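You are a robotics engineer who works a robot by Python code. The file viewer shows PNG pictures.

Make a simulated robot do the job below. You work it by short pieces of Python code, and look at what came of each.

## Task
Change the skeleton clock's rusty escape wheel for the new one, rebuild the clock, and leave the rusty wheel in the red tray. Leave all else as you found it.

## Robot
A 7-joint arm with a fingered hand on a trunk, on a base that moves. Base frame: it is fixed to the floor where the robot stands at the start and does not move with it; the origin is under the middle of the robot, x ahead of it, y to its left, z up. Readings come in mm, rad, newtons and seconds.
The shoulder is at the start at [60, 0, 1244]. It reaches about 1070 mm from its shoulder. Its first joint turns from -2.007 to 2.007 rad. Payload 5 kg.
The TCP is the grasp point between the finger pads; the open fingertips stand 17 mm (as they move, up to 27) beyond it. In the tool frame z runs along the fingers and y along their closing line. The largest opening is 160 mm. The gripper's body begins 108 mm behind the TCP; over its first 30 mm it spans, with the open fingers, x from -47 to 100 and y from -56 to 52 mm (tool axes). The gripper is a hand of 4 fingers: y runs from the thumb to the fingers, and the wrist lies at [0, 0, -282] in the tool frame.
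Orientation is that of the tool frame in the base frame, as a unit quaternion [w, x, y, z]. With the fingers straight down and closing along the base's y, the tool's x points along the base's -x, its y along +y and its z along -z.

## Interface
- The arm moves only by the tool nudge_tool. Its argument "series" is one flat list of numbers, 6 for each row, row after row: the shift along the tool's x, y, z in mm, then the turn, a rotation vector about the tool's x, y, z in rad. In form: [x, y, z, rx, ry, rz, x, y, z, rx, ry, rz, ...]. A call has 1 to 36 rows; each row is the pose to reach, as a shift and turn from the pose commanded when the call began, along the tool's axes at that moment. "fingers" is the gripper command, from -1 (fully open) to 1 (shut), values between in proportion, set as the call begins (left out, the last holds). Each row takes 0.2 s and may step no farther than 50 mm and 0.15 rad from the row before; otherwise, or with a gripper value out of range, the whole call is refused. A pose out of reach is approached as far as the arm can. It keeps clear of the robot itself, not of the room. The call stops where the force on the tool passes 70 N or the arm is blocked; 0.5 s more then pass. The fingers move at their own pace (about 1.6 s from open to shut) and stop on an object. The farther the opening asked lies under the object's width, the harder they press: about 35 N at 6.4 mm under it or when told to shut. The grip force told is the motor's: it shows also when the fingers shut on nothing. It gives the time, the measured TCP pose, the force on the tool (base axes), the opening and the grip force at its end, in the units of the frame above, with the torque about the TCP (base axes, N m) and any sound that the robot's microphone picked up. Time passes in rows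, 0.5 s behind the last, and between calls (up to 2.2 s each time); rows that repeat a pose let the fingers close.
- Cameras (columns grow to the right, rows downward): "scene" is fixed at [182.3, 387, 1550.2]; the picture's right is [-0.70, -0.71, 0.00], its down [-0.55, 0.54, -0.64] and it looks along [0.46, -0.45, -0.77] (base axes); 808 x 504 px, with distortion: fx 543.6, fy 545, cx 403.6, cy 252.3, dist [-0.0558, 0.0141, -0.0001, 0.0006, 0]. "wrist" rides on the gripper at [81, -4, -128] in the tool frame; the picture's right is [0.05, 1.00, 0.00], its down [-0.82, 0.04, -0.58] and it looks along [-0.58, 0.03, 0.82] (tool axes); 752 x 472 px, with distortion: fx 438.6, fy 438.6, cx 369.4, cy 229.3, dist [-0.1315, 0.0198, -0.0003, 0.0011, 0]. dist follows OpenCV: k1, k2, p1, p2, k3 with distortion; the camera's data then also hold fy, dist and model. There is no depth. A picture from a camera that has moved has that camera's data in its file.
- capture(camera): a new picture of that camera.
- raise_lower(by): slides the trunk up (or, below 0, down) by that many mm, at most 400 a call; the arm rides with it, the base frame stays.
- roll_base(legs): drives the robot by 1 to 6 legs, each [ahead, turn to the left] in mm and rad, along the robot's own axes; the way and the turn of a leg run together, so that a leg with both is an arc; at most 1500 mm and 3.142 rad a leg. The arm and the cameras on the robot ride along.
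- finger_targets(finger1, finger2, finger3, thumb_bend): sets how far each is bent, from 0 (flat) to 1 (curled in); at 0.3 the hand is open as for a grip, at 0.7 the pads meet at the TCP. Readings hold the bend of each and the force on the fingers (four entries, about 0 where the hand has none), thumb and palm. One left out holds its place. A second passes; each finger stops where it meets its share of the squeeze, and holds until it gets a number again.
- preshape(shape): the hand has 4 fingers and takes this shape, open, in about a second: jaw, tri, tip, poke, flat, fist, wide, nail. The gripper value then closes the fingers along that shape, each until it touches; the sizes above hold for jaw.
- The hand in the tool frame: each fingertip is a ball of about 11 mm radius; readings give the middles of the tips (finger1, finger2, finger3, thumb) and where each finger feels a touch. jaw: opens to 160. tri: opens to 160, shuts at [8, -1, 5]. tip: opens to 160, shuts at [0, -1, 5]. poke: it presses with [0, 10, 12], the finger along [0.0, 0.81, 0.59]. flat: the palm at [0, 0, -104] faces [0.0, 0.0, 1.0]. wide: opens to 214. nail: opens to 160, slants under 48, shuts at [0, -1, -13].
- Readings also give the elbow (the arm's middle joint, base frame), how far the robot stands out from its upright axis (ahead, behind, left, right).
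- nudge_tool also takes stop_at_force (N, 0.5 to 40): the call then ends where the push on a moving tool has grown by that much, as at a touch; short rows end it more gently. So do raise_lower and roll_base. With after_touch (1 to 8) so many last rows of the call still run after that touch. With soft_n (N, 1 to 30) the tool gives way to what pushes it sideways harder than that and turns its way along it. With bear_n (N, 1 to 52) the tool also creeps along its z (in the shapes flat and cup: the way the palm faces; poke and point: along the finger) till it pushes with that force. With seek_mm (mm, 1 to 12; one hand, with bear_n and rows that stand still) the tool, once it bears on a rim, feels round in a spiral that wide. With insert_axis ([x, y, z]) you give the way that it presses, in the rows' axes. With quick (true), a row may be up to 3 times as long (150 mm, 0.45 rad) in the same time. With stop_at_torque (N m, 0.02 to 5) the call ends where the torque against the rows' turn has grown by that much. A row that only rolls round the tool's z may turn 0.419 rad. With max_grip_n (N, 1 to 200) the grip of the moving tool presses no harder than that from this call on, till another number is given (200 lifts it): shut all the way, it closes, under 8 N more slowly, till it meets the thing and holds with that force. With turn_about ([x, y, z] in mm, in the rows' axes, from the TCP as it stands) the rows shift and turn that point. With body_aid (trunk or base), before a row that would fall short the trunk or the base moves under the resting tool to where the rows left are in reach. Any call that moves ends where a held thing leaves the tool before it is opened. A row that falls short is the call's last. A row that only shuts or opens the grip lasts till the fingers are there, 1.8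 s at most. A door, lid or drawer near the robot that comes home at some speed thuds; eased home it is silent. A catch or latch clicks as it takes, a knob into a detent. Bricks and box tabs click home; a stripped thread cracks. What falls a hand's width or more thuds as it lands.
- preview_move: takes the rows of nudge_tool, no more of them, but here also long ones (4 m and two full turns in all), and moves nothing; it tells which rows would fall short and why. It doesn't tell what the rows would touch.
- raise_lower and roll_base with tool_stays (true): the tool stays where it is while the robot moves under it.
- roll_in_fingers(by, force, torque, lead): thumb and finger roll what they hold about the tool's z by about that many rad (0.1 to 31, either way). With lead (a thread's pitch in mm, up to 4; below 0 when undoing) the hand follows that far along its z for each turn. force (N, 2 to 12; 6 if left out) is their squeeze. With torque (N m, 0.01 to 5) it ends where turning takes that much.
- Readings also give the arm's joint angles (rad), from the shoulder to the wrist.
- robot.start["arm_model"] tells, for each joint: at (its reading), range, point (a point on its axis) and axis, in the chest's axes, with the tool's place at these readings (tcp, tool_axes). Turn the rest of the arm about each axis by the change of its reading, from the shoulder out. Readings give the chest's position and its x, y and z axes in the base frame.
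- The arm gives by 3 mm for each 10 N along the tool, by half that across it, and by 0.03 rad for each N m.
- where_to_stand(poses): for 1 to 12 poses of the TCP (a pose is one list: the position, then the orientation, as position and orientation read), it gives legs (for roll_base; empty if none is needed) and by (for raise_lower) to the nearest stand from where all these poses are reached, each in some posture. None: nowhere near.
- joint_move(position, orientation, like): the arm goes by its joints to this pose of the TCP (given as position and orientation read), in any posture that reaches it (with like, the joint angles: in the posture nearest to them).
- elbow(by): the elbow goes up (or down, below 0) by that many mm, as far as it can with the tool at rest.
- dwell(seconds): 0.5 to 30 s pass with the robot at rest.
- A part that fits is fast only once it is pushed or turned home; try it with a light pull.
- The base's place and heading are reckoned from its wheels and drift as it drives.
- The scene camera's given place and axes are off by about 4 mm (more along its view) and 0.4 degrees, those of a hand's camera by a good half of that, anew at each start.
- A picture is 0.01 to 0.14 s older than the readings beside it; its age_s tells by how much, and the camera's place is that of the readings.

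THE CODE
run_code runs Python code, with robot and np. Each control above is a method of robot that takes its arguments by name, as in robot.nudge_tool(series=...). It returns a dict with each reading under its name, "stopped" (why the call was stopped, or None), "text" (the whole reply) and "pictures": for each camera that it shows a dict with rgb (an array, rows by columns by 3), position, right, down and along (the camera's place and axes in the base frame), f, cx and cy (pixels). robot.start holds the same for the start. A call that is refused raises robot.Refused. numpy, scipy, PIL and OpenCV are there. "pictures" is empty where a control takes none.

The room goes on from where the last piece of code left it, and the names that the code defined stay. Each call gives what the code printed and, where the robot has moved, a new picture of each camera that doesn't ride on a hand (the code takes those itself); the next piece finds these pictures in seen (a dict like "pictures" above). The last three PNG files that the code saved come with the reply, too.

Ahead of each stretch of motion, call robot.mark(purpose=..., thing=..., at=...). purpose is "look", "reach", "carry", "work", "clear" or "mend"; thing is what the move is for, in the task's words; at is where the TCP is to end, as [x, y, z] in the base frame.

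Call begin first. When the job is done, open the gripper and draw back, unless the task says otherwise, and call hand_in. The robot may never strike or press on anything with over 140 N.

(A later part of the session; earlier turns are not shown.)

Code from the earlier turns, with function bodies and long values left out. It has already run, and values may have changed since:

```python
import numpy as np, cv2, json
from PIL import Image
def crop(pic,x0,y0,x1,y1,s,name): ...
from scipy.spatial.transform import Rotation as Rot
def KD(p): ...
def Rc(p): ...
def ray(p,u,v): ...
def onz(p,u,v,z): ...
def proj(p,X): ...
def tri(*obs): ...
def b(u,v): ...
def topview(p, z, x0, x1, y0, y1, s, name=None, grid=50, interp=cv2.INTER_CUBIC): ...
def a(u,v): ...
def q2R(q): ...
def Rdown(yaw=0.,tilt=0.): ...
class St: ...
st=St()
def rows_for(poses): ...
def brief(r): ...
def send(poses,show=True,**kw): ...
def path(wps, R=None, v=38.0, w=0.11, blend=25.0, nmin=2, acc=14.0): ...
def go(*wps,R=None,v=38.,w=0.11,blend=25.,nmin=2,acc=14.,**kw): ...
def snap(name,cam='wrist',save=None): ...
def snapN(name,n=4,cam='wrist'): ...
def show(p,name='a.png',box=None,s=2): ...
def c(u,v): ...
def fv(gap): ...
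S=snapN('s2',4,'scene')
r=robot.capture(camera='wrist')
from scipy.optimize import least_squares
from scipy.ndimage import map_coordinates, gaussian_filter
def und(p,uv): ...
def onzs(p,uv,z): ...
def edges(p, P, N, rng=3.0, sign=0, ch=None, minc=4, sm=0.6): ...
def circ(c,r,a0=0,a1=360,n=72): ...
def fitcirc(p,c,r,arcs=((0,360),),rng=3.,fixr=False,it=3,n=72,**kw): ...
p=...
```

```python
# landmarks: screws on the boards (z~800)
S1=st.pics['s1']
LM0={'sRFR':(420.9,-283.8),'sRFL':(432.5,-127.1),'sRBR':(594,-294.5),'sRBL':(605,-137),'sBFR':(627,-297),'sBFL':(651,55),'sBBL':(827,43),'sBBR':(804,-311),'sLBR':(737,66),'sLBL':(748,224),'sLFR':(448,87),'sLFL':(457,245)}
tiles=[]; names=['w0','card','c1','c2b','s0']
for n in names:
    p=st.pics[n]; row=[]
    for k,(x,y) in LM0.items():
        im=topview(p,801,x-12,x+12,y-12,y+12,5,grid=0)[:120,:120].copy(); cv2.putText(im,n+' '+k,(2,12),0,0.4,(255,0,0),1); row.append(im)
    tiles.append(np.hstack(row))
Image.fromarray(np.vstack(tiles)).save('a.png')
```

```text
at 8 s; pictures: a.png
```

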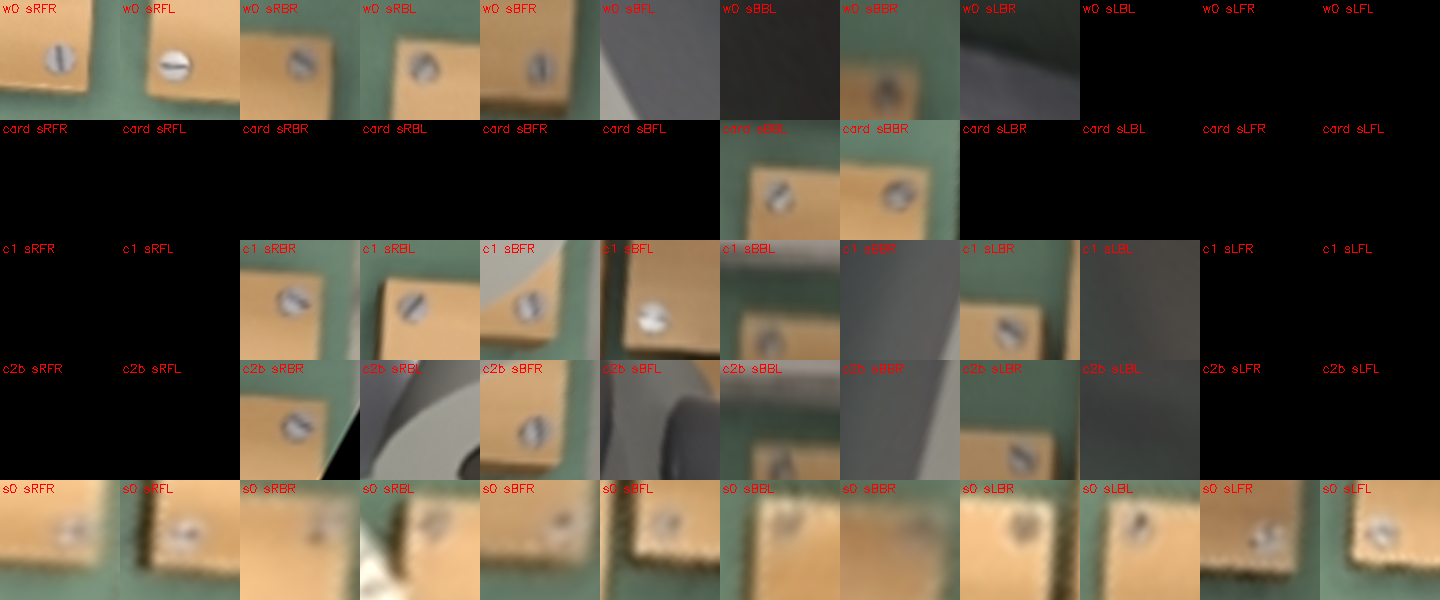

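```python
def patch(p,c,h,s=6):
    xs=np.arange(-h,h+1e-6,1/s); X,Y=np.meshgrid(c[0]+xs,c[1]+xs,indexing='ij'); P=np.stack([X,Y,np.full_like(X,c[2])],-1)
    uv=proj(p,P.reshape(-1,3)); im=p['rgb'].astype(float)
    ok=(uv[:,0]>0)&(uv[:,0]<im.shape[1]-1)&(uv[:,1]>0)&(uv[:,1]<im.shape[0]-1)
    v=np.stack([map_coordinates(im[...,k],[uv[:,1],uv[:,0]],order=1,mode='nearest') for k in range(3)],-1)
    return P.reshape(-1,3),v,ok
def screw(p,c,r0=4.6):
    c=np.array(c,float)
    for i in range(8):
        P,v,ok=patch(p,c,5.5,4); d=np.linalg.norm(P-c,axis=1)
        sat=(v[:,0]-v[:,2])/(v.sum(1)+1); red=v[:,0]>=v[:,1]-3
        bg=np.median(sat[(d>4)&(d<5)]); wgt=np.clip(bg-sat-0.025,0,None)*(d<r0)*red
        if wgt.sum()<1e-6: return None
        c=(P*wgt[:,None]).sum(0)/wgt.sum()
    return proj(p,c) if ok[d<3.5].all() else None
def blob(p,c,rad,dark=True,it=5,frac=0.25):
    c=np.array(c,float)
    for i in range(it):
        P,v,ok=patch(p,c,rad,6); d=np.linalg.norm(P-c,axis=1); g=v.mean(1)*(-1 if dark else 1); m=d<rad
        bg=np.median(g[m&(d>0.75*rad)]); wgt=np.clip(g-bg-frac*(g[m].max()-bg),0,None)*m
        if wgt.sum()<1e-6: return None
        c=(P*wgt[:,None]).sum(0)/wgt.sum()
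    return proj(p,c) if ok[m].all() else None
def tick(p,c,ang,r):
    u=np.array([np.cos(ang),np.sin(ang),0]); t=np.array([-u[1],u[0],0]); q=np.array(c,float)+r*u
    for i in range(4):
        P,v,ok=patch(p,q,7.5,6); a_=(P-q)@u; b_=(P-q)@t; m=(np.abs(a_)<6.3)&(np.abs(b_)<2.4); g=v.mean(1)
        bg=np.percentile(g[m],70); wgt=np.clip(bg*0.85-g,0,None)*m
        if wgt.sum()<1e-6 or not ok[m].all(): return None
        q=(P*wgt[:,None]).sum(0)/wgt.sum()
    return proj(p,q)
init={'w0':{'sRFR':(59,59),'sRFL':(54,65),'sRBR':(62,65),'sRBL':(64,68),'sBFR':(61,69),'sBBR':(47,94)},
'card':{'sBBL':(59,77),'sBBR':(59,75)},'c1':{'sRBR':(53,61),'sRBL':(52,67),'sBFR':(49,66),'sBFL':(52,78),'sBBL':(50,102),'sLBR':(50,92)},
'c2b':{'sRBR':(57,66),'sBFR':(55,72),'sBBL':(60,108),'sLBR':(61,98)},
's0':{'sRFR':(70,52),'sRFL':(65,54),'sRBL':(74,42),'sBFR':(80,44),'sBFL':(66,44),'sBBL':(68,40),'sLBR':(65,46),'sLBL':(58,44),'sLFR':(65,58),'sLFL':(62,54)}}
OBS=[]; COBS=[]
for n,dd in init.items():
    for k,(cu,cv_) in dd.items():
        x,y=LM0[k]; c0=np.array([x+12-cv_/5,y+12-cu/5,801]); uv=screw(st.pics[n],c0)
        if uv is not None: OBS.append((n,k,uv,0.3 if n!='s0' else 0.35)); 
        if uv is None or np.linalg.norm(uv-proj(st.pics[n],c0))>1: print('check',n,k,uv,proj(st.pics[n],c0))
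ticks={'c1':[1,2,3,9,10,11],'c2b':[3,5,7,9],'s0':[1,2,3,5,6,7,9,10,11]}
for n in ['c1','c2b','s0']:
    p=st.pics[n]; c0=onz(p,*{'c1':(370,72),'c2b':(366,133),'s0':(437.3,267.3)}[n],861)
    ci,ri,E,q=fitcirc(p,c0,35.5,rng=5,sign=1,n=60); co,ro,E2,q2=fitcirc(p,ci,66,rng=5,sign=-1,n=90)
    if n!='s0': COBS.append((n,'dial_i',E,0.4))
    COBS.append((n,'dial_o',E2,0.5))
    for h in ticks[n]:
        uv=tick(p,ci,np.radians(-3.7-30*h),ro*0.9)
        if uv is not None:
            OBS.append((n,'t%d'%h,uv,0.2)); X=onz(p,*uv,861)-ci; print(n,h,round(np.linalg.norm(X)/ro,4),round((np.degrees(np.arctan2(X[1],X[0]))+30*h+180)%360-180,2))
man={'w0':{'pR1':(401.2,96.7),'pR2':(484.2,107.3),'pR3':(562.3,118.5),'pH':(519.3,236),'pM':(451.6,229.4)},
'c1':{'n12':(361.7,176.3),'n4':(278,6.3),'n8':(471,22.5),'pH':(185,94),'pM':(108.5,93.5)},
'c2b':{'n12':(357,247),'n4':(257,65),'n8':(484.3,83),'pH':(161.3,146.8),'pM':(78,145.5)}}
for n,dd in man.items():
    p=st.pics[n]
    for k,uv0 in dd.items():
        uv=blob(p,onz(p,*uv0,866 if k[0]=='n' else 810),{'n':2.4,'p':3.0}[k[0]] if k!='pH' else 5,dark=False) if k[:2]!='pR' else np.array(uv0)
        print(n,k,uv0,uv); OBS.append((n,k,uv,0.25))
for k,uv in {'n12':c(348,220),'n4':c(938,416),'n8':c(490,720),'pH':c(953,172)}.items(): OBS.append(('s0',k,np.array(uv),0.4))
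```

```text
check w0 sBBR None [329.9  400.24]
check c2b sBBL None [452.01 395.51]
check s0 sRFR None [573.78 243.47]
check s0 sRBL None [444.63 231.08]
check s0 sBFR None [491.14 183.33]
check s0 sBBL None [293.16 218.82]
check s0 sLBR None [313.41 252.01]
check s0 sLBL None [234.97 299.59]
c1 1 0.8959 -5.37
c1 2 0.8951 -5.29
c1 3 0.8951 -5.19
c1 9 0.8915 -5.31
c1 10 0.8938 -5.29
c1 11 0.8923 -5.4
c2b 3 0.8948 -5.2
c2b 7 0.8945 -5.46
c2b 9 0.898 -5.36
s0 1 0.8911 -5.41
s0 2 0.8919 -5.55
s0 3 0.891 -5.54
s0 5 0.8968 -5.56
s0 6 0.8817 -5.75
s0 7 0.895 -5.68
s0 9 0.8868 -5.58
s0 10 0.8858 -5.73
s0 11 0.8954 -6.05
w0 pR1 (401.2, 96.7) [401.2  96.7]
w0 pR2 (484.2, 107.3) [484.2 107.3]
w0 pR3 (562.3, 118.5) [562.3 118.5]
w0 pH (519.3, 236) [519.58 236.19]
w0 pM (451.6, 229.4) [451.6  229.93]
c1 n12 (361.7, 176.3) [361.78 176.14]
c1 n4 (278, 6.3) [278.29   6.02]
c1 n8 (471, 22.5) [471.35  22.65]
c1 pH (185, 94) [184.11  93.75]
c1 pM (108.5, 93.5) [107.84  93.29]
c2b n12 (357, 247) [357.41 246.41]
c2b n4 (257, 65) [257.69  65.22]
c2b n8 (484.3, 83) [484.64  83.33]
c2b pH (161.3, 146.8) [160.48 146.59]
c2b pM (78, 145.5) [ 77.23 144.99]
at 8 s; pictures: none, as the robot has not moved
```

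```python
HEt=np.array([81.,-3.8,-127.8]); HER=Rot.from_rotvec([-0.4917,-0.467,1.468]).as_matrix()
def rv2R(v): return cv2.Rodrigues(np.array(v,float))[0]
def R2rv(R): return cv2.Rodrigues(np.array(R,float))[0][:,0]
def withpose(p,o,R):
    q=dict(p); q['position']=np.array(o); q['right'],q['down'],q['along']=R[:,0].copy(),R[:,1].copy(),R[:,2].copy(); return q
def toolprior(p):
    rd=p['read']; R1=q2R(rd['orientation']); p1=np.array(rd['position']); R2=Rc(p)@HER.T; p2=np.array(p['position'])-R2@HEt
    R=R1@rv2R(0.5*R2rv(R1.T@R2)); return (p1+p2)/2,R
def pj(K,D,o,R,X):
    Xc=(np.atleast_2d(X)-o)@R; x=Xc[:,0]/Xc[:,2]; y=Xc[:,1]/Xc[:,2]; r2=x*x+y*y; f=1+D[0]*r2+D[1]*r2*r2
    return np.c_[K[0,0]*(x*f+2*D[2]*x*y+D[3]*(r2+2*x*x))+K[0,2],K[1,1]*(y*f+D[2]*(r2+2*y*y)+2*D[3]*x*y)+K[1,2]]
G={'he':np.zeros(6),'s0':np.zeros(6),'dial':np.array([528,-32,855,np.radians(-5.3),36.4,68,60.8]),'nut':np.array([57.,863]),'zs':np.array([800.])}
def getlm(g,k):
    d=g['dial']
    if k[0]=='t' and k[1:].isdigit(): a=d[3]-np.radians(30*int(k[1:])); return d[:3]+d[6]*np.array([np.cos(a),np.sin(a),0])
    if k in('n12','n4','n8'):
        a=d[3]-np.radians(30*int(k[1:])); cc=g.get('ctr',d[:2]); return np.array([cc[0]+g['nut'][0]*np.cos(a),cc[1]+g['nut'][0]*np.sin(a),g['nut'][1]])
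    if k[0]=='s': return np.r_[g['L'+k],g['zs']]
    return g['L'+k]
def getcirc(g,k):
    d=g['dial']
    if k=='dial_i': return d[:3],d[4]
    if k=='dial_o': return d[:3],d[5]
    return g['C'+k][:3],g['C'+k][3]
PRI={}
def getcam(g,n):
    p=st.pics[n]
    if n=='s0': return np.array(p['position'])+g['s0'][:3],rv2R(g['s0'][3:]/1000)@PRI[n][1]
    t0,R0_=PRI[n]; t=t0+g['T'+n][:3]; R=rv2R(g['T'+n][3:]/1000)@R0_
    return t+R@(HEt+g['he'][:3]),R@rv2R(g['he'][3:]/1000)@HER
def runBA(verbose=True):
    cams=sorted({o[0] for o in OBS}|{o[0] for o in COBS})
    for n in cams:
        PRI[n]=toolprior(st.pics[n]) if n!='s0' else (None,Rc(st.pics[n]))
        if n!='s0': G.setdefault('T'+n,np.zeros(6))
    for n,k,uv,s in OBS:
        if k[0]=='s': G.setdefault('L'+k,onz(st.pics[n],*uv,800)[:2])
        elif k[0] not in 'tn': G.setdefault('L'+k,onz(st.pics[n],*uv,810))
    keys=list(G); sz=[len(G[k]) for k in keys]; off=np.r_[0,np.cumsum(sz)]; x0=np.concatenate([G[k] for k in keys])
    UN=[und(st.pics[n],E) for n,k,E,s in COBS]; KDs={n:KD(st.pics[n]) for n in cams}
    def f(x,det=False):
        g={k:x[off[i]:off[i+1]] for i,k in enumerate(keys)}; cm={n:getcam(g,n) for n in cams}; res=[];d={}
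        for n,k,uv,s in OBS:
            e=pj(*KDs[n],*cm[n],getlm(g,k))[0]-uv; d[n,k]=e; e=e/s; res.append(e/np.sqrt(np.sqrt(1+(e@e)/6)))
        for (n,k,E,s),U in zip(COBS,UN):
            o,R=cm[n]; cc,rr=getcirc(g,k); dd=U@R.T; t=(cc[2]-o[2])/dd[:,2]; X=o+dd*t[:,None]
            e=(np.linalg.norm(X[:,:2]-cc[:2],axis=1)-rr)/t*KDs[n][0][0,0]; res.append(e/s); d[n,k]=np.array([e.mean(),e.std()])
        res+= [g['he']/np.array([2,2,2.5,4,4,4]),g['s0']/np.array([4,4,5,7,7,7])]
        for n in cams:
            if n!='s0': res.append(g['T'+n]/np.array([.6,.6,.6,1.7,1.7,1.7]))
        res.append((x-x0)/300)
        return d if det else np.concatenate(res)
    s=least_squares(f,x0,method='lm'); cov=np.linalg.inv(s.jac.T@s.jac); sd=np.sqrt(np.diag(cov))
    for i,k in enumerate(keys):
        G[k]=s.x[off[i]:off[i+1]].copy()
        if verbose and (verbose is True or k in verbose): print(k,G[k],'+-',sd[off[i]:off[i+1]])
    d=f(s.x,True); print('cost',s.cost,len(s.fun),'big',{k:np.round(v,2).tolist() for k,v in d.items() if np.abs(v).max()>0.6})
def cam(n): return withpose(st.pics[n],*getcam(G,n))
def tool(n): t0,R0_=PRI[n]; return t0+G['T'+n][:3],rv2R(G['T'+n][3:]/1000)@R0_
runBA(); print(np.degrees(G['dial'][3]))
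for n in ['w0','card','c1','c2b']: t,R=tool(n); print(n,t-st.pics[n]['cmd'][0],1000*R2rv(R@st.pics[n]['cmd'][1].T))
```

```text
he [ 1.06  0.59 -4.01 -2.14  0.04 -0.62] +- [1.75 1.84 1.76 1.43 1.66 2.  ]
s0 [ 1.81 -1.18 -3.58 -2.04  5.06  3.16] +- [2.55 2.74 2.57 2.59 2.61 2.43]
dial [529.03 -32.66 857.48  -0.09  36.28  67.68  60.53] +- [1.86 1.87 2.07 0.   0.13 0.25 0.22]
nut [ 59.43 857.85] +- [0.26 2.16]
zs [804.43] +- [2.13]
Tc1 [ 0.28 -0.79  0.26 -0.03 -1.19 -0.6 ] +- [0.4  0.38 0.4  1.18 1.29 1.12]
Tc2b [ 0.49  0.65  0.38  0.3  -0.45  0.15] +- [0.39 0.39 0.4  1.16 1.3  1.13]
Tcard [-0.31  0.35 -0.17  0.52  0.72  0.56] +- [0.57 0.53 0.58 1.61 1.63 1.67]
Tw0 [-0.5  -0.19 -0.41 -0.73  0.92  0.27] +- [0.52 0.57 0.51 1.53 1.53 1.42]
LsRFR [ 420.54 -282.67] +- [1.9  1.97]
LsRFL [ 430.66 -124.64] +- [1.87 1.94]
LsRBR [ 593.09 -293.96] +- [1.99 2.03]
LsRBL [ 602.92 -136.12] +- [1.94 1.92]
LsBFR [ 624.96 -295.98] +- [2.02 2.04]
LsBBL [820.51  45.26] +- [2.38 1.98]
LsBBR [ 797.6  -307.97] +- [2.53 2.5 ]
LsBFL [647.17  56.72] +- [2.   1.92]
LsLBR [731.21  68.33] +- [2.14 1.96]
LsLFR [443.96  86.5 ] +- [1.9  1.98]
LsLFL [454.27 244.47] +- [1.94 2.12]
LpR1 [ 446.96 -259.8   810.26] +- [ 92.79  26.39 284.08]
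LpR2 [ 450.48 -204.37  810.68] +- [ 93.03  79.96 273.79]
LpR3 [ 453.96 -149.13  811.21] +- [ 90.6  126.14 256.69]
LpH [ 550.24 -157.    815.46] +- [1.89 1.92 2.12]
LpM [ 546.88 -211.95  815.39] +- [1.91 1.94 2.1 ]
cost 216.38044213020356 523 big {('c1', 'n12'): [0.13, -5.55], ('c1', 'n4'): [-4.29, 3.92], ('c1', 'n8'): [2.25, 4.13], ('c2b', 'n12'): [0.46, -8.21], ('c2b', 'n4'): [-3.55, 1.57], ('c2b', 'n8'): [1.96, 2.06], ('s0', 'n12'): [-0.63, 3.56], ('s0', 'n4'): [-0.07, 1.46], ('s0', 'n8'): [-3.52, 3.88]}
-5.302900066474261
w0 [-0.28 -0.15  0.  ] [-0.69 -0.23  0.72]
card [-2.14  0.17 -1.3 ] [-2.71  3.8   1.13]
c1 [-0.81  0.82  0.72] [-4.12 -3.51  1.82]
c2b [-0.44 -0.31  1.03] [-4.52 -1.03  1.66]
at 8 s; pictures: none, as the robot has not moved
```

```python
def getlm(g,k):
    d=g['dial']
    if k[0]=='t' and k[1:].isdigit(): a=d[3]-np.radians(30*int(k[1:])); return d[:3]+d[6]*np.array([np.cos(a),np.sin(a),0])
    if k in('n12','n4','n8'): return np.r_[g['L'+k],g['nut']]
    if k[0]=='s': return np.r_[g['L'+k],g['zs']]
    return g['L'+k]
G['nut']=np.array([866.]); G['Ln12']=np.array([586.,-38]); G['Ln4']=np.array([492.,-75]); G['Ln8']=np.array([501.,17])
runBA(['he','s0','dial','nut','zs','Ln12','Ln4','Ln8','LpH','LpM']); print(np.degrees(G['dial'][3]))
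for k in ['n12','n4','n8']:
    X=getlm(G,k)-G['dial'][:3]; print(k,np.hypot(*X[:2]),np.degrees(np.arctan2(X[1],X[0])-G['dial'][3]),X[2])
for n in ['w0','card','c1','c2b']: t,R=tool(n); print(n,t-st.pics[n]['cmd'][0],1000*R2rv(R@st.pics[n]['cmd'][1].T))
def over(p,box,s,circs=(),pts=(),name='a.png',segs=()):
    I=show(p,None,box,s); cols=[(0,255,0),(255,0,0),(0,255,255),(255,0,255),(255,255,255),(255,128,0)]
    f=lambda uv:((np.atleast_2d(uv)+.5-np.array(box[:2]))*s-.5).round().astype(int)
    for i,(c_,r_) in enumerate(circs):
        for u,v in f(proj(p,circ(c_,r_,n=48)[0])): cv2.circle(I,(int(u),int(v)),1,cols[i%6],-1)
    for i,X in enumerate(pts):
        u,v=f(proj(p,X))[0]; cv2.drawMarker(I,(int(u),int(v)),cols[i%6],cv2.MARKER_CROSS,10,1)
    for i,(A,B) in enumerate(segs):
        for u,v in f(proj(p,np.linspace(A,B,25))): cv2.circle(I,(int(u),int(v)),1,cols[i%6],-1)
    if name: Image.fromarray(I).save(name)
    return I
def axisz(p,uv,xy):
    o,d=ray(p,*uv); t=((np.array(xy)-o[:2])@d[:2])/(d[:2]@d[:2]); X=o+t*d; return X[2],np.linalg.norm(X[:2]-xy),t
CX=G['dial'][:2].copy()
p=cam('c2b'); print('cap top',axisz(p,(365,167.3),CX),'hourwheel',axisz(p,(366,142),CX))
p=cam('c1'); print('cap top',axisz(p,(370,91.5),CX),'hourwheel',axisz(p,(370.3,74.5),CX))
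```

```text
he [ 0.94  0.66 -3.8  -2.07 -1.82 -0.56] +- [1.75 1.84 1.76 1.43 1.65 2.  ]
s0 [ 1.85 -1.37 -3.95 -2.17  4.52  3.58] +- [2.53 2.72 2.57 2.57 2.58 2.4 ]
dial [529.55 -32.66 857.51  -0.09  36.27  67.66  60.51] +- [1.86 1.86 2.07 0.   0.13 0.24 0.22]
nut [867.44] +- [2.11]
zs [804.62] +- [2.13]
LpH [ 550.83 -156.96  815.57] +- [1.89 1.92 2.12]
LpM [ 547.48 -211.9   815.48] +- [1.91 1.94 2.1 ]
Ln12 [587.23 -38.1 ] +- [1.96 1.87]
Ln4 [492.12 -76.92] +- [1.84 1.89]
Ln8 [500.94  17.83] +- [1.84 1.86]
cost 37.138346592802776 528 big {}
-5.300017396328677
n12 57.92973261297634 -0.08233047923992456 9.92987245518782
n4 57.96357060510687 -124.92203691420244 9.92987245518782
n8 58.035013352813706 124.83981977358292 9.92987245518782
w0 [-0.32 -0.13 -0.01] [-0.7  -0.09  0.63]
card [-2.11  0.19 -1.27] [-2.65  3.71  1.13]
c1 [-0.87  0.81  0.73] [-4.12 -3.7   1.98]
c2b [-0.37 -0.33  1.01] [-4.61 -1.22  1.61]
cap top (np.float64(888.493773355367), np.float64(0.22992438596172013), np.float64(182.54469887601303)) hourwheel (np.float64(863.2450611582012), np.float64(0.04358416773437444), np.float64(205.28303072115668))
cap top (np.float64(887.867980315192), np.float64(0.11463519834557968), np.float64(219.89501017920685)) hourwheel (np.float64(858.7036076674881), np.float64(0.2489115830264678), np.float64(247.7980490812283))
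at 8 s; pictures: none, as the robot has not moved
```

```python
def toolcam(p,he=None):
    he=G['he'] if he is None else he
    return withpose(p,HEt+he[:3],rv2R(he[3:]/1000)@HER)
def ballpts(pc,c_,r_,n=60):
    d=np.array(c_,float)-pc['position']; L=np.linalg.norm(d); d/=L; a_=np.cross(d,[0,1,0]); a_/=np.linalg.norm(a_); b_=np.cross(d,a_)
    t=np.linspace(0,2*np.pi,n,endpoint=False); rr=r_*np.sqrt(1-(r_/L)**2)
    return proj(pc,np.array(c_)-d*r_*r_/L+rr*(np.cos(t)[:,None]*a_+np.sin(t)[:,None]*b_))
def overballs(p,tips,box,s,hes,r_=11):
    I=show(p,None,box,s)
    for he,col in zip(hes,[(0,255,0),(255,0,0),(0,255,255)]):
        pc=toolcam(p,he)
        for t in tips:
            for u,v in ((ballpts(pc,t,r_)+.5-np.array(box[:2]))*s).astype(int): cv2.circle(I,(int(u),int(v)),1,col,-1)
    return I
tips=[[30,90.5,6.5],[0,90.5,6.5],[-30,90.5,6.5],[0,-92.5,4.2]]
print(st.pics['c1']['read']['fingertips'],st.pics['card']['read']['fingertips'])
hes=[np.zeros(6),G['he']]
Image.fromarray(np.hstack([overballs(st.pics['c1'],tips,(60,90,180,300),5,hes),overballs(st.pics['c1'],tips,(530,90,680,300),5,hes)])).save('a.png')
Image.fromarray(overballs(st.pics['c2b'],[[0,24,-12],[0,-26,-12]],(200,170,520,290),4.5,hes)).save('b.png')
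```

```text
[[29.8, 90.9, 5.0], [0.0, 90.3, 7.1], [-30.0, 90.0, 5.6], [-0.1, -91.7, 4.0]] [[29.8, 90.9, 5.0], [0.0, 90.3, 7.1], [-30.0, 90.0, 5.6], [-0.1, -91.7, 4.0]]
at 8 s; pictures: a.png, b.png
```

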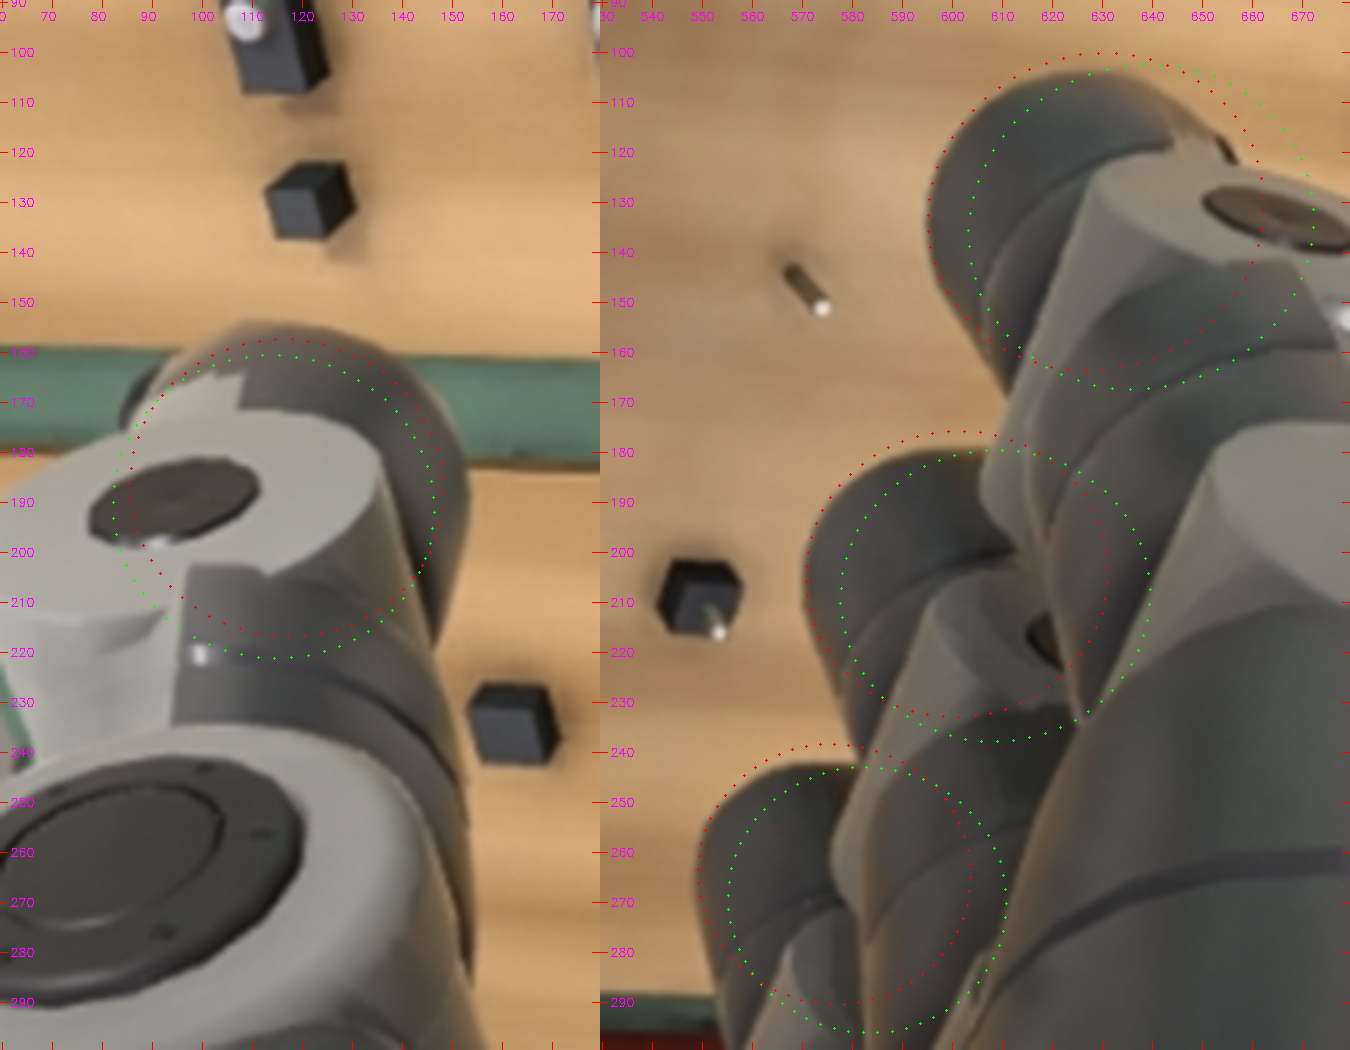

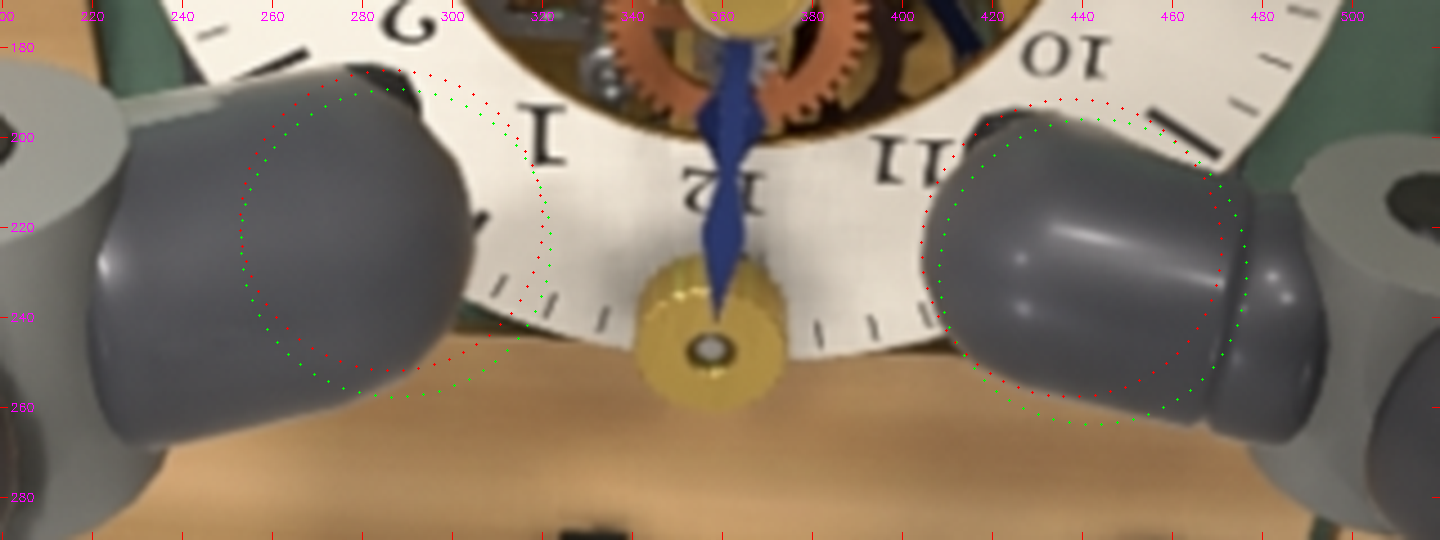

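```python
def axisprofile(p,xy,uvs,r):
    # height of the point on the camera-facing side of a cylinder of radius r
    d=np.array(p['position'][:2])-xy; d/=np.linalg.norm(d)
    return [round(axisz(p,uv,np.array(xy)+d*r)[0],2) for uv in uvs]
p=cam('c2b'); q=cam('c1')
for nm,w_,t in [('cap',381-350.3,185),('minhub',382.6-348.5,192),('hourhub',384.6-347,197),('captop',377-353.5,182.5)]: print(nm,w_/438.6*t*0.99/2)
cs=[((*CX,888.2),4.7),((*CX,886),6.4),((*CX,879.5),6.4),((*CX,879),7.3),((*CX,875),8.3),((*CX,871.5),8.3)]
A=over(p,(335,115,400,190),12,cs,name=None); B=over(q,(340,50,400,125),12,cs,name=None)
Image.fromarray(np.hstack([A,B])).save('a.png')
def enh(p,g=0.55): 
    q=dict(p); q['rgb']=(255*(p['rgb']/255.)**g).astype(np.uint8); return q
Image.fromarray(np.hstack([show(enh(p),None,(335,115,400,190),12),show(enh(q),None,(340,50,400,125),12)])).save('b.png')
s=withpose(st.pics['s1'],*getcam(G,'s0'))
Image.fromarray(np.hstack([over(enh(s),(420,245,455,280),20,cs,name=None),show(enh(s),None,(420,245,455,280),20)])).save('c.png')
```

```text
cap 6.409832421340626
minhub 7.389110807113548
hourhub 8.359699042407666
captop 4.840244528043775
at 8 s; pictures: a.png, b.png, c.png
```

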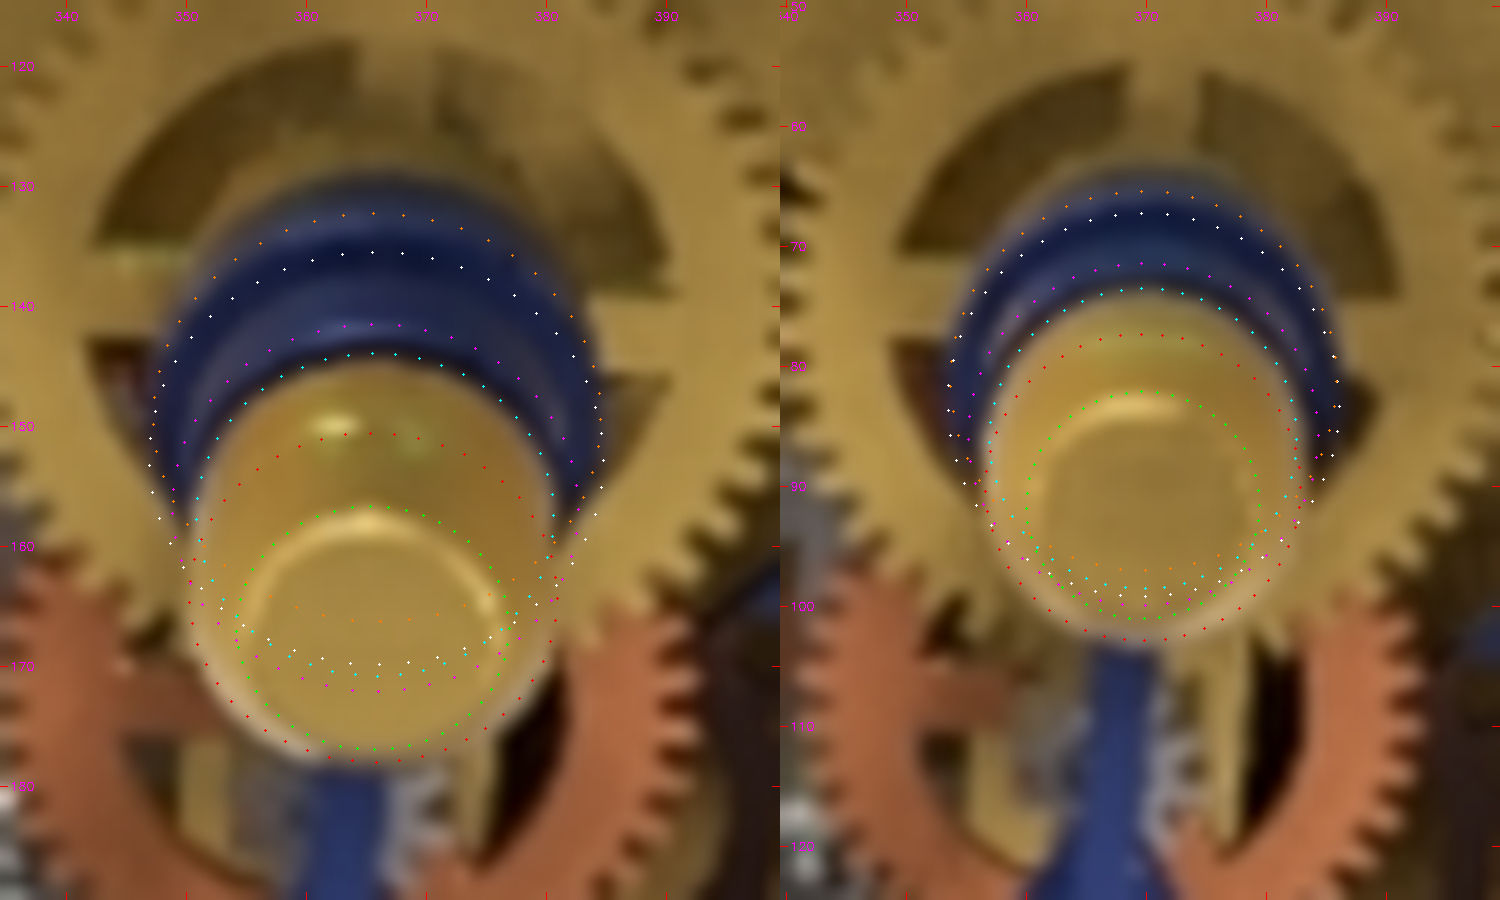

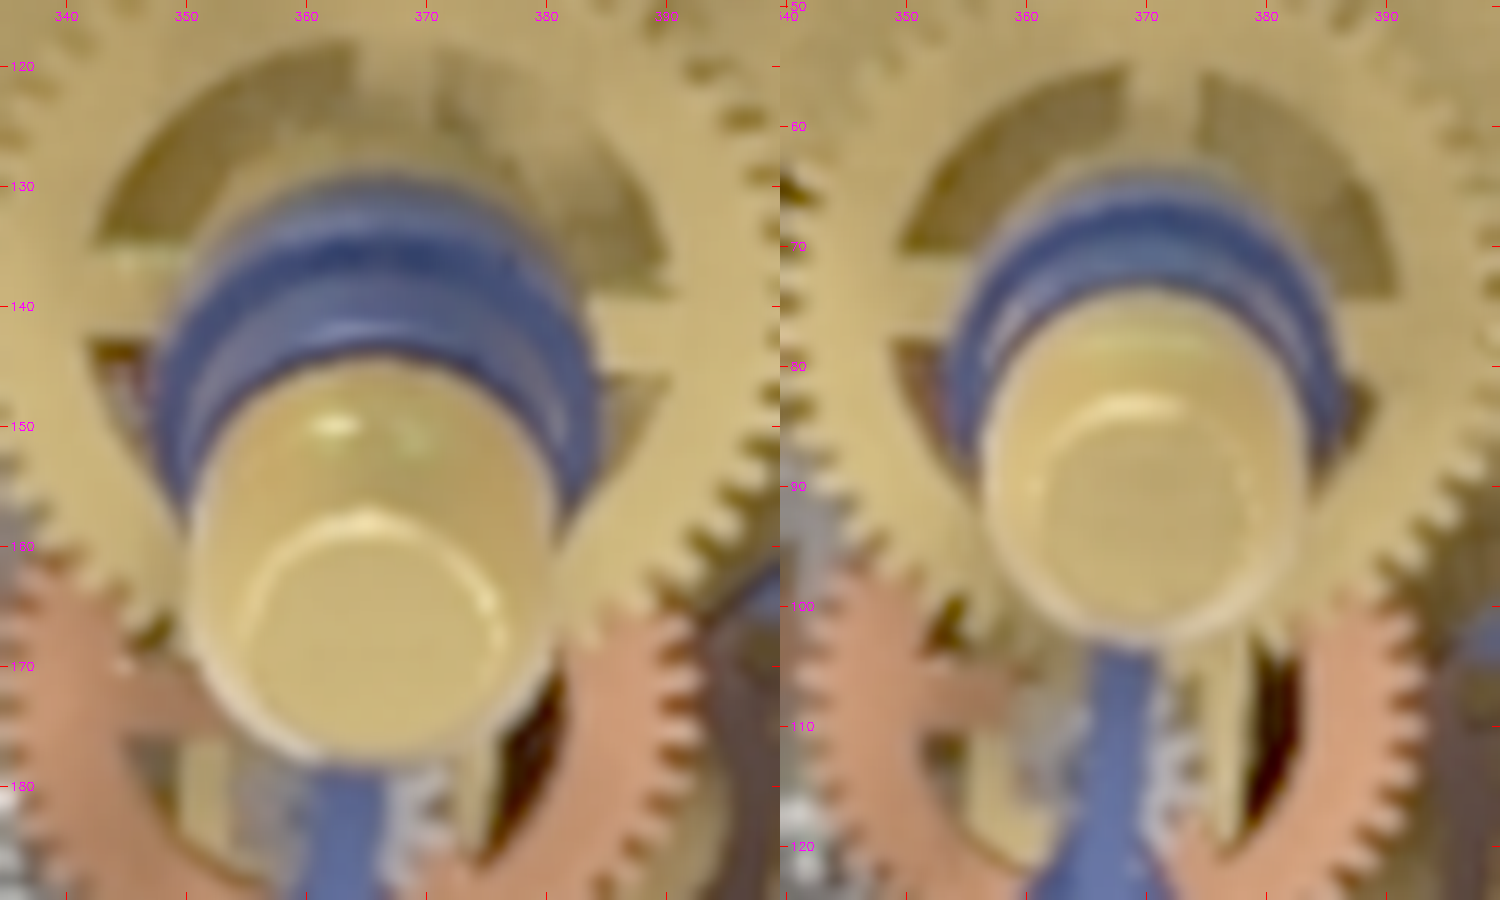

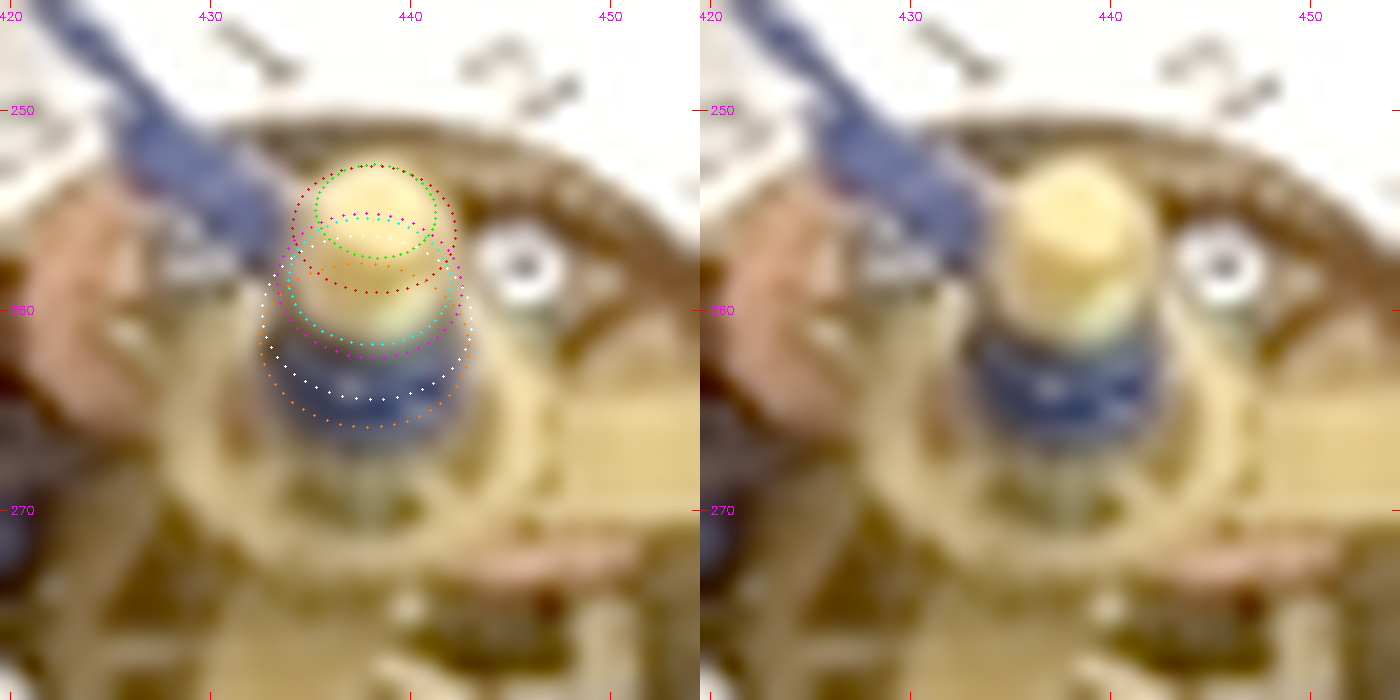

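```python
r=robot.dwell(seconds=0.5); st.last=r; brief(r); print(r['fingertips'],r['bend'])
p=snapN('c2c'); print(p['position'])
Image.fromarray(overballs(enh(p),[r['fingertips'][1],r['fingertips'][3]],(250,170,480,290),6,[G['he']])).save('b.png')
```

```text
t 8.8 stop None | pos [526.9, -33.4, 919.8] cmd [528. -32. 918.] d [-1.1 -1.4  1.8] drot [-4.  0.  3.] | F [-0.2, -0.4, 0.5] T [0.02, 0.01, 0.04] gap 25.1 gf 0.1 ff [0.1, 0.1, 0.1, 0.1, 0.0, 0.0]
    mean force: [0.14, 0.0, -0.15]
[[30.4, 120.9, -11.8], [-0.2, 18.9, -14.4], [-30.5, 121.1, -11.9], [0.5, -24.6, -14.8]] [0.03, 0.71, 0.03, 0.54]
[ 446.2  -30.3 1045.4]
at 9 s; pictures: scene, b.png
```

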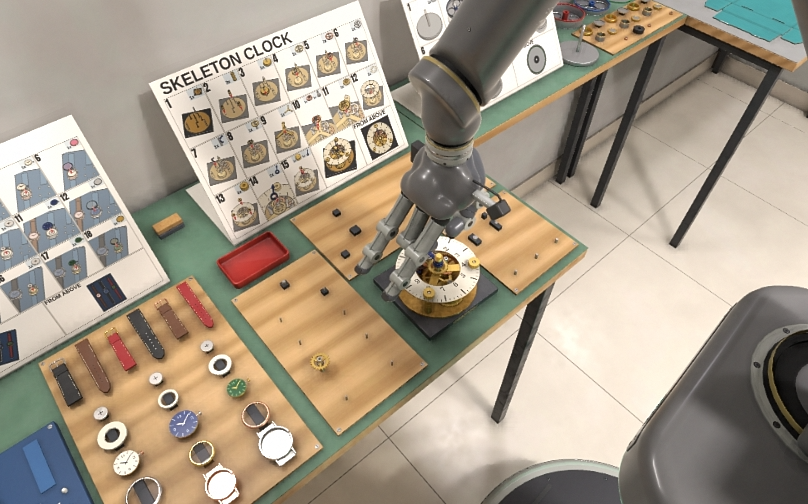

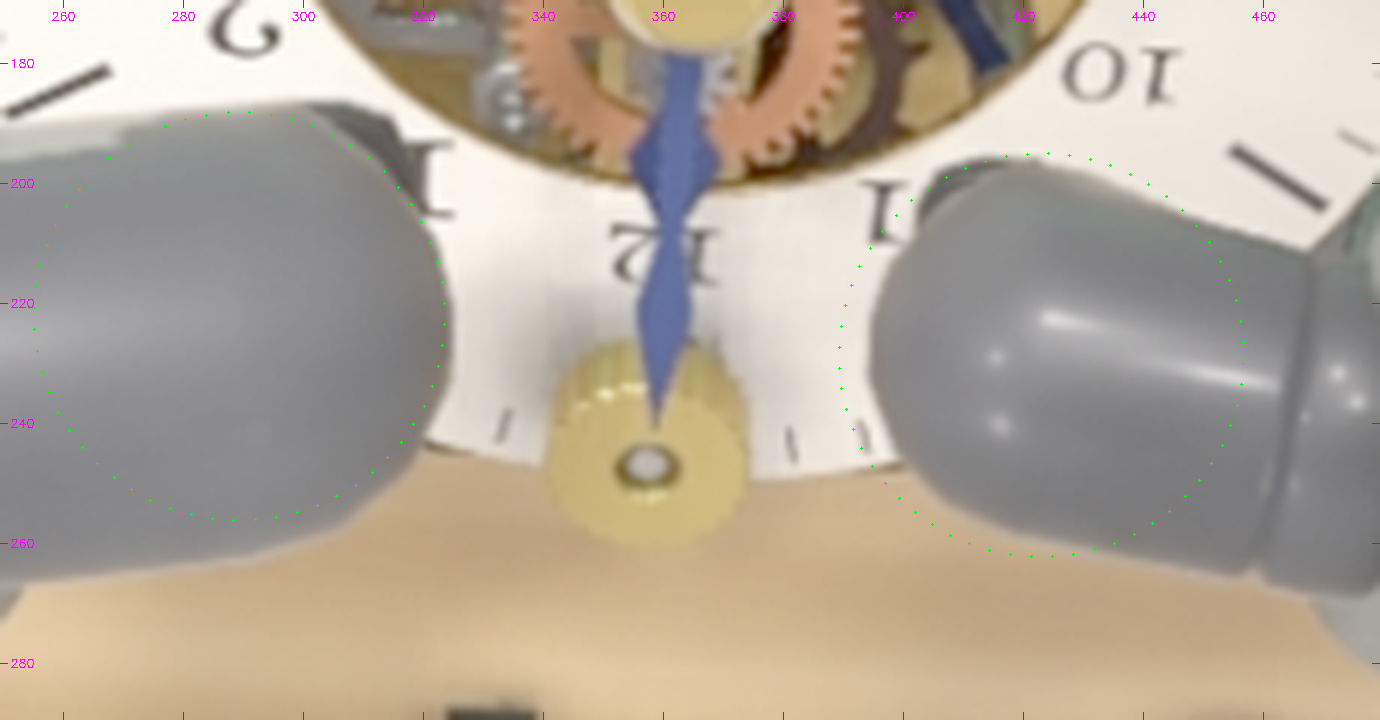

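```python
r=robot.preshape(shape='tip'); st.last=r
RC=Rdown(-5.3)
tg=np.array([CX[0]+0.3,CX[1]+1.3,909])
pp=path([tg],RC,nmin=9)
r=send(pp+[pp[-1]]*2,fingers=fv(26)); print(r['fingertips'],r['bend'])
p=snapN('c3'); show(p)
Image.fromarray(overballs(enh(p),[r['fingertips'][1],r['fingertips'][3]],(250,120,480,270),6,[G['he']])).save('b.png')
```

```text
t 12.4 stop None | pos [529.6, -31.4, 909.1] cmd [529.85 -31.36 909.  ] d [-0.25 -0.04  0.1 ] drot [-4. -2.  0.] | F [0.2, -0.2, 0.8] T [0.01, 0.0, -0.01] gap 30.8 gf 0.0 ff [0.0, 0.1, 0.0, 0.0, 0.0, 0.0]
    mean force: [0.07, 0.07, 0.15] / joints allow a turn about the tool's z of: [5.934, -1.92]
[[30.0, 119.7, -10.7], [0.0, 15.6, 3.7], [-30.0, 119.8, -10.8], [-0.3, -28.4, 3.6]] [0.04, 0.68, 0.04, 0.6]
at 12 s; pictures: scene, a.png, b.png
```

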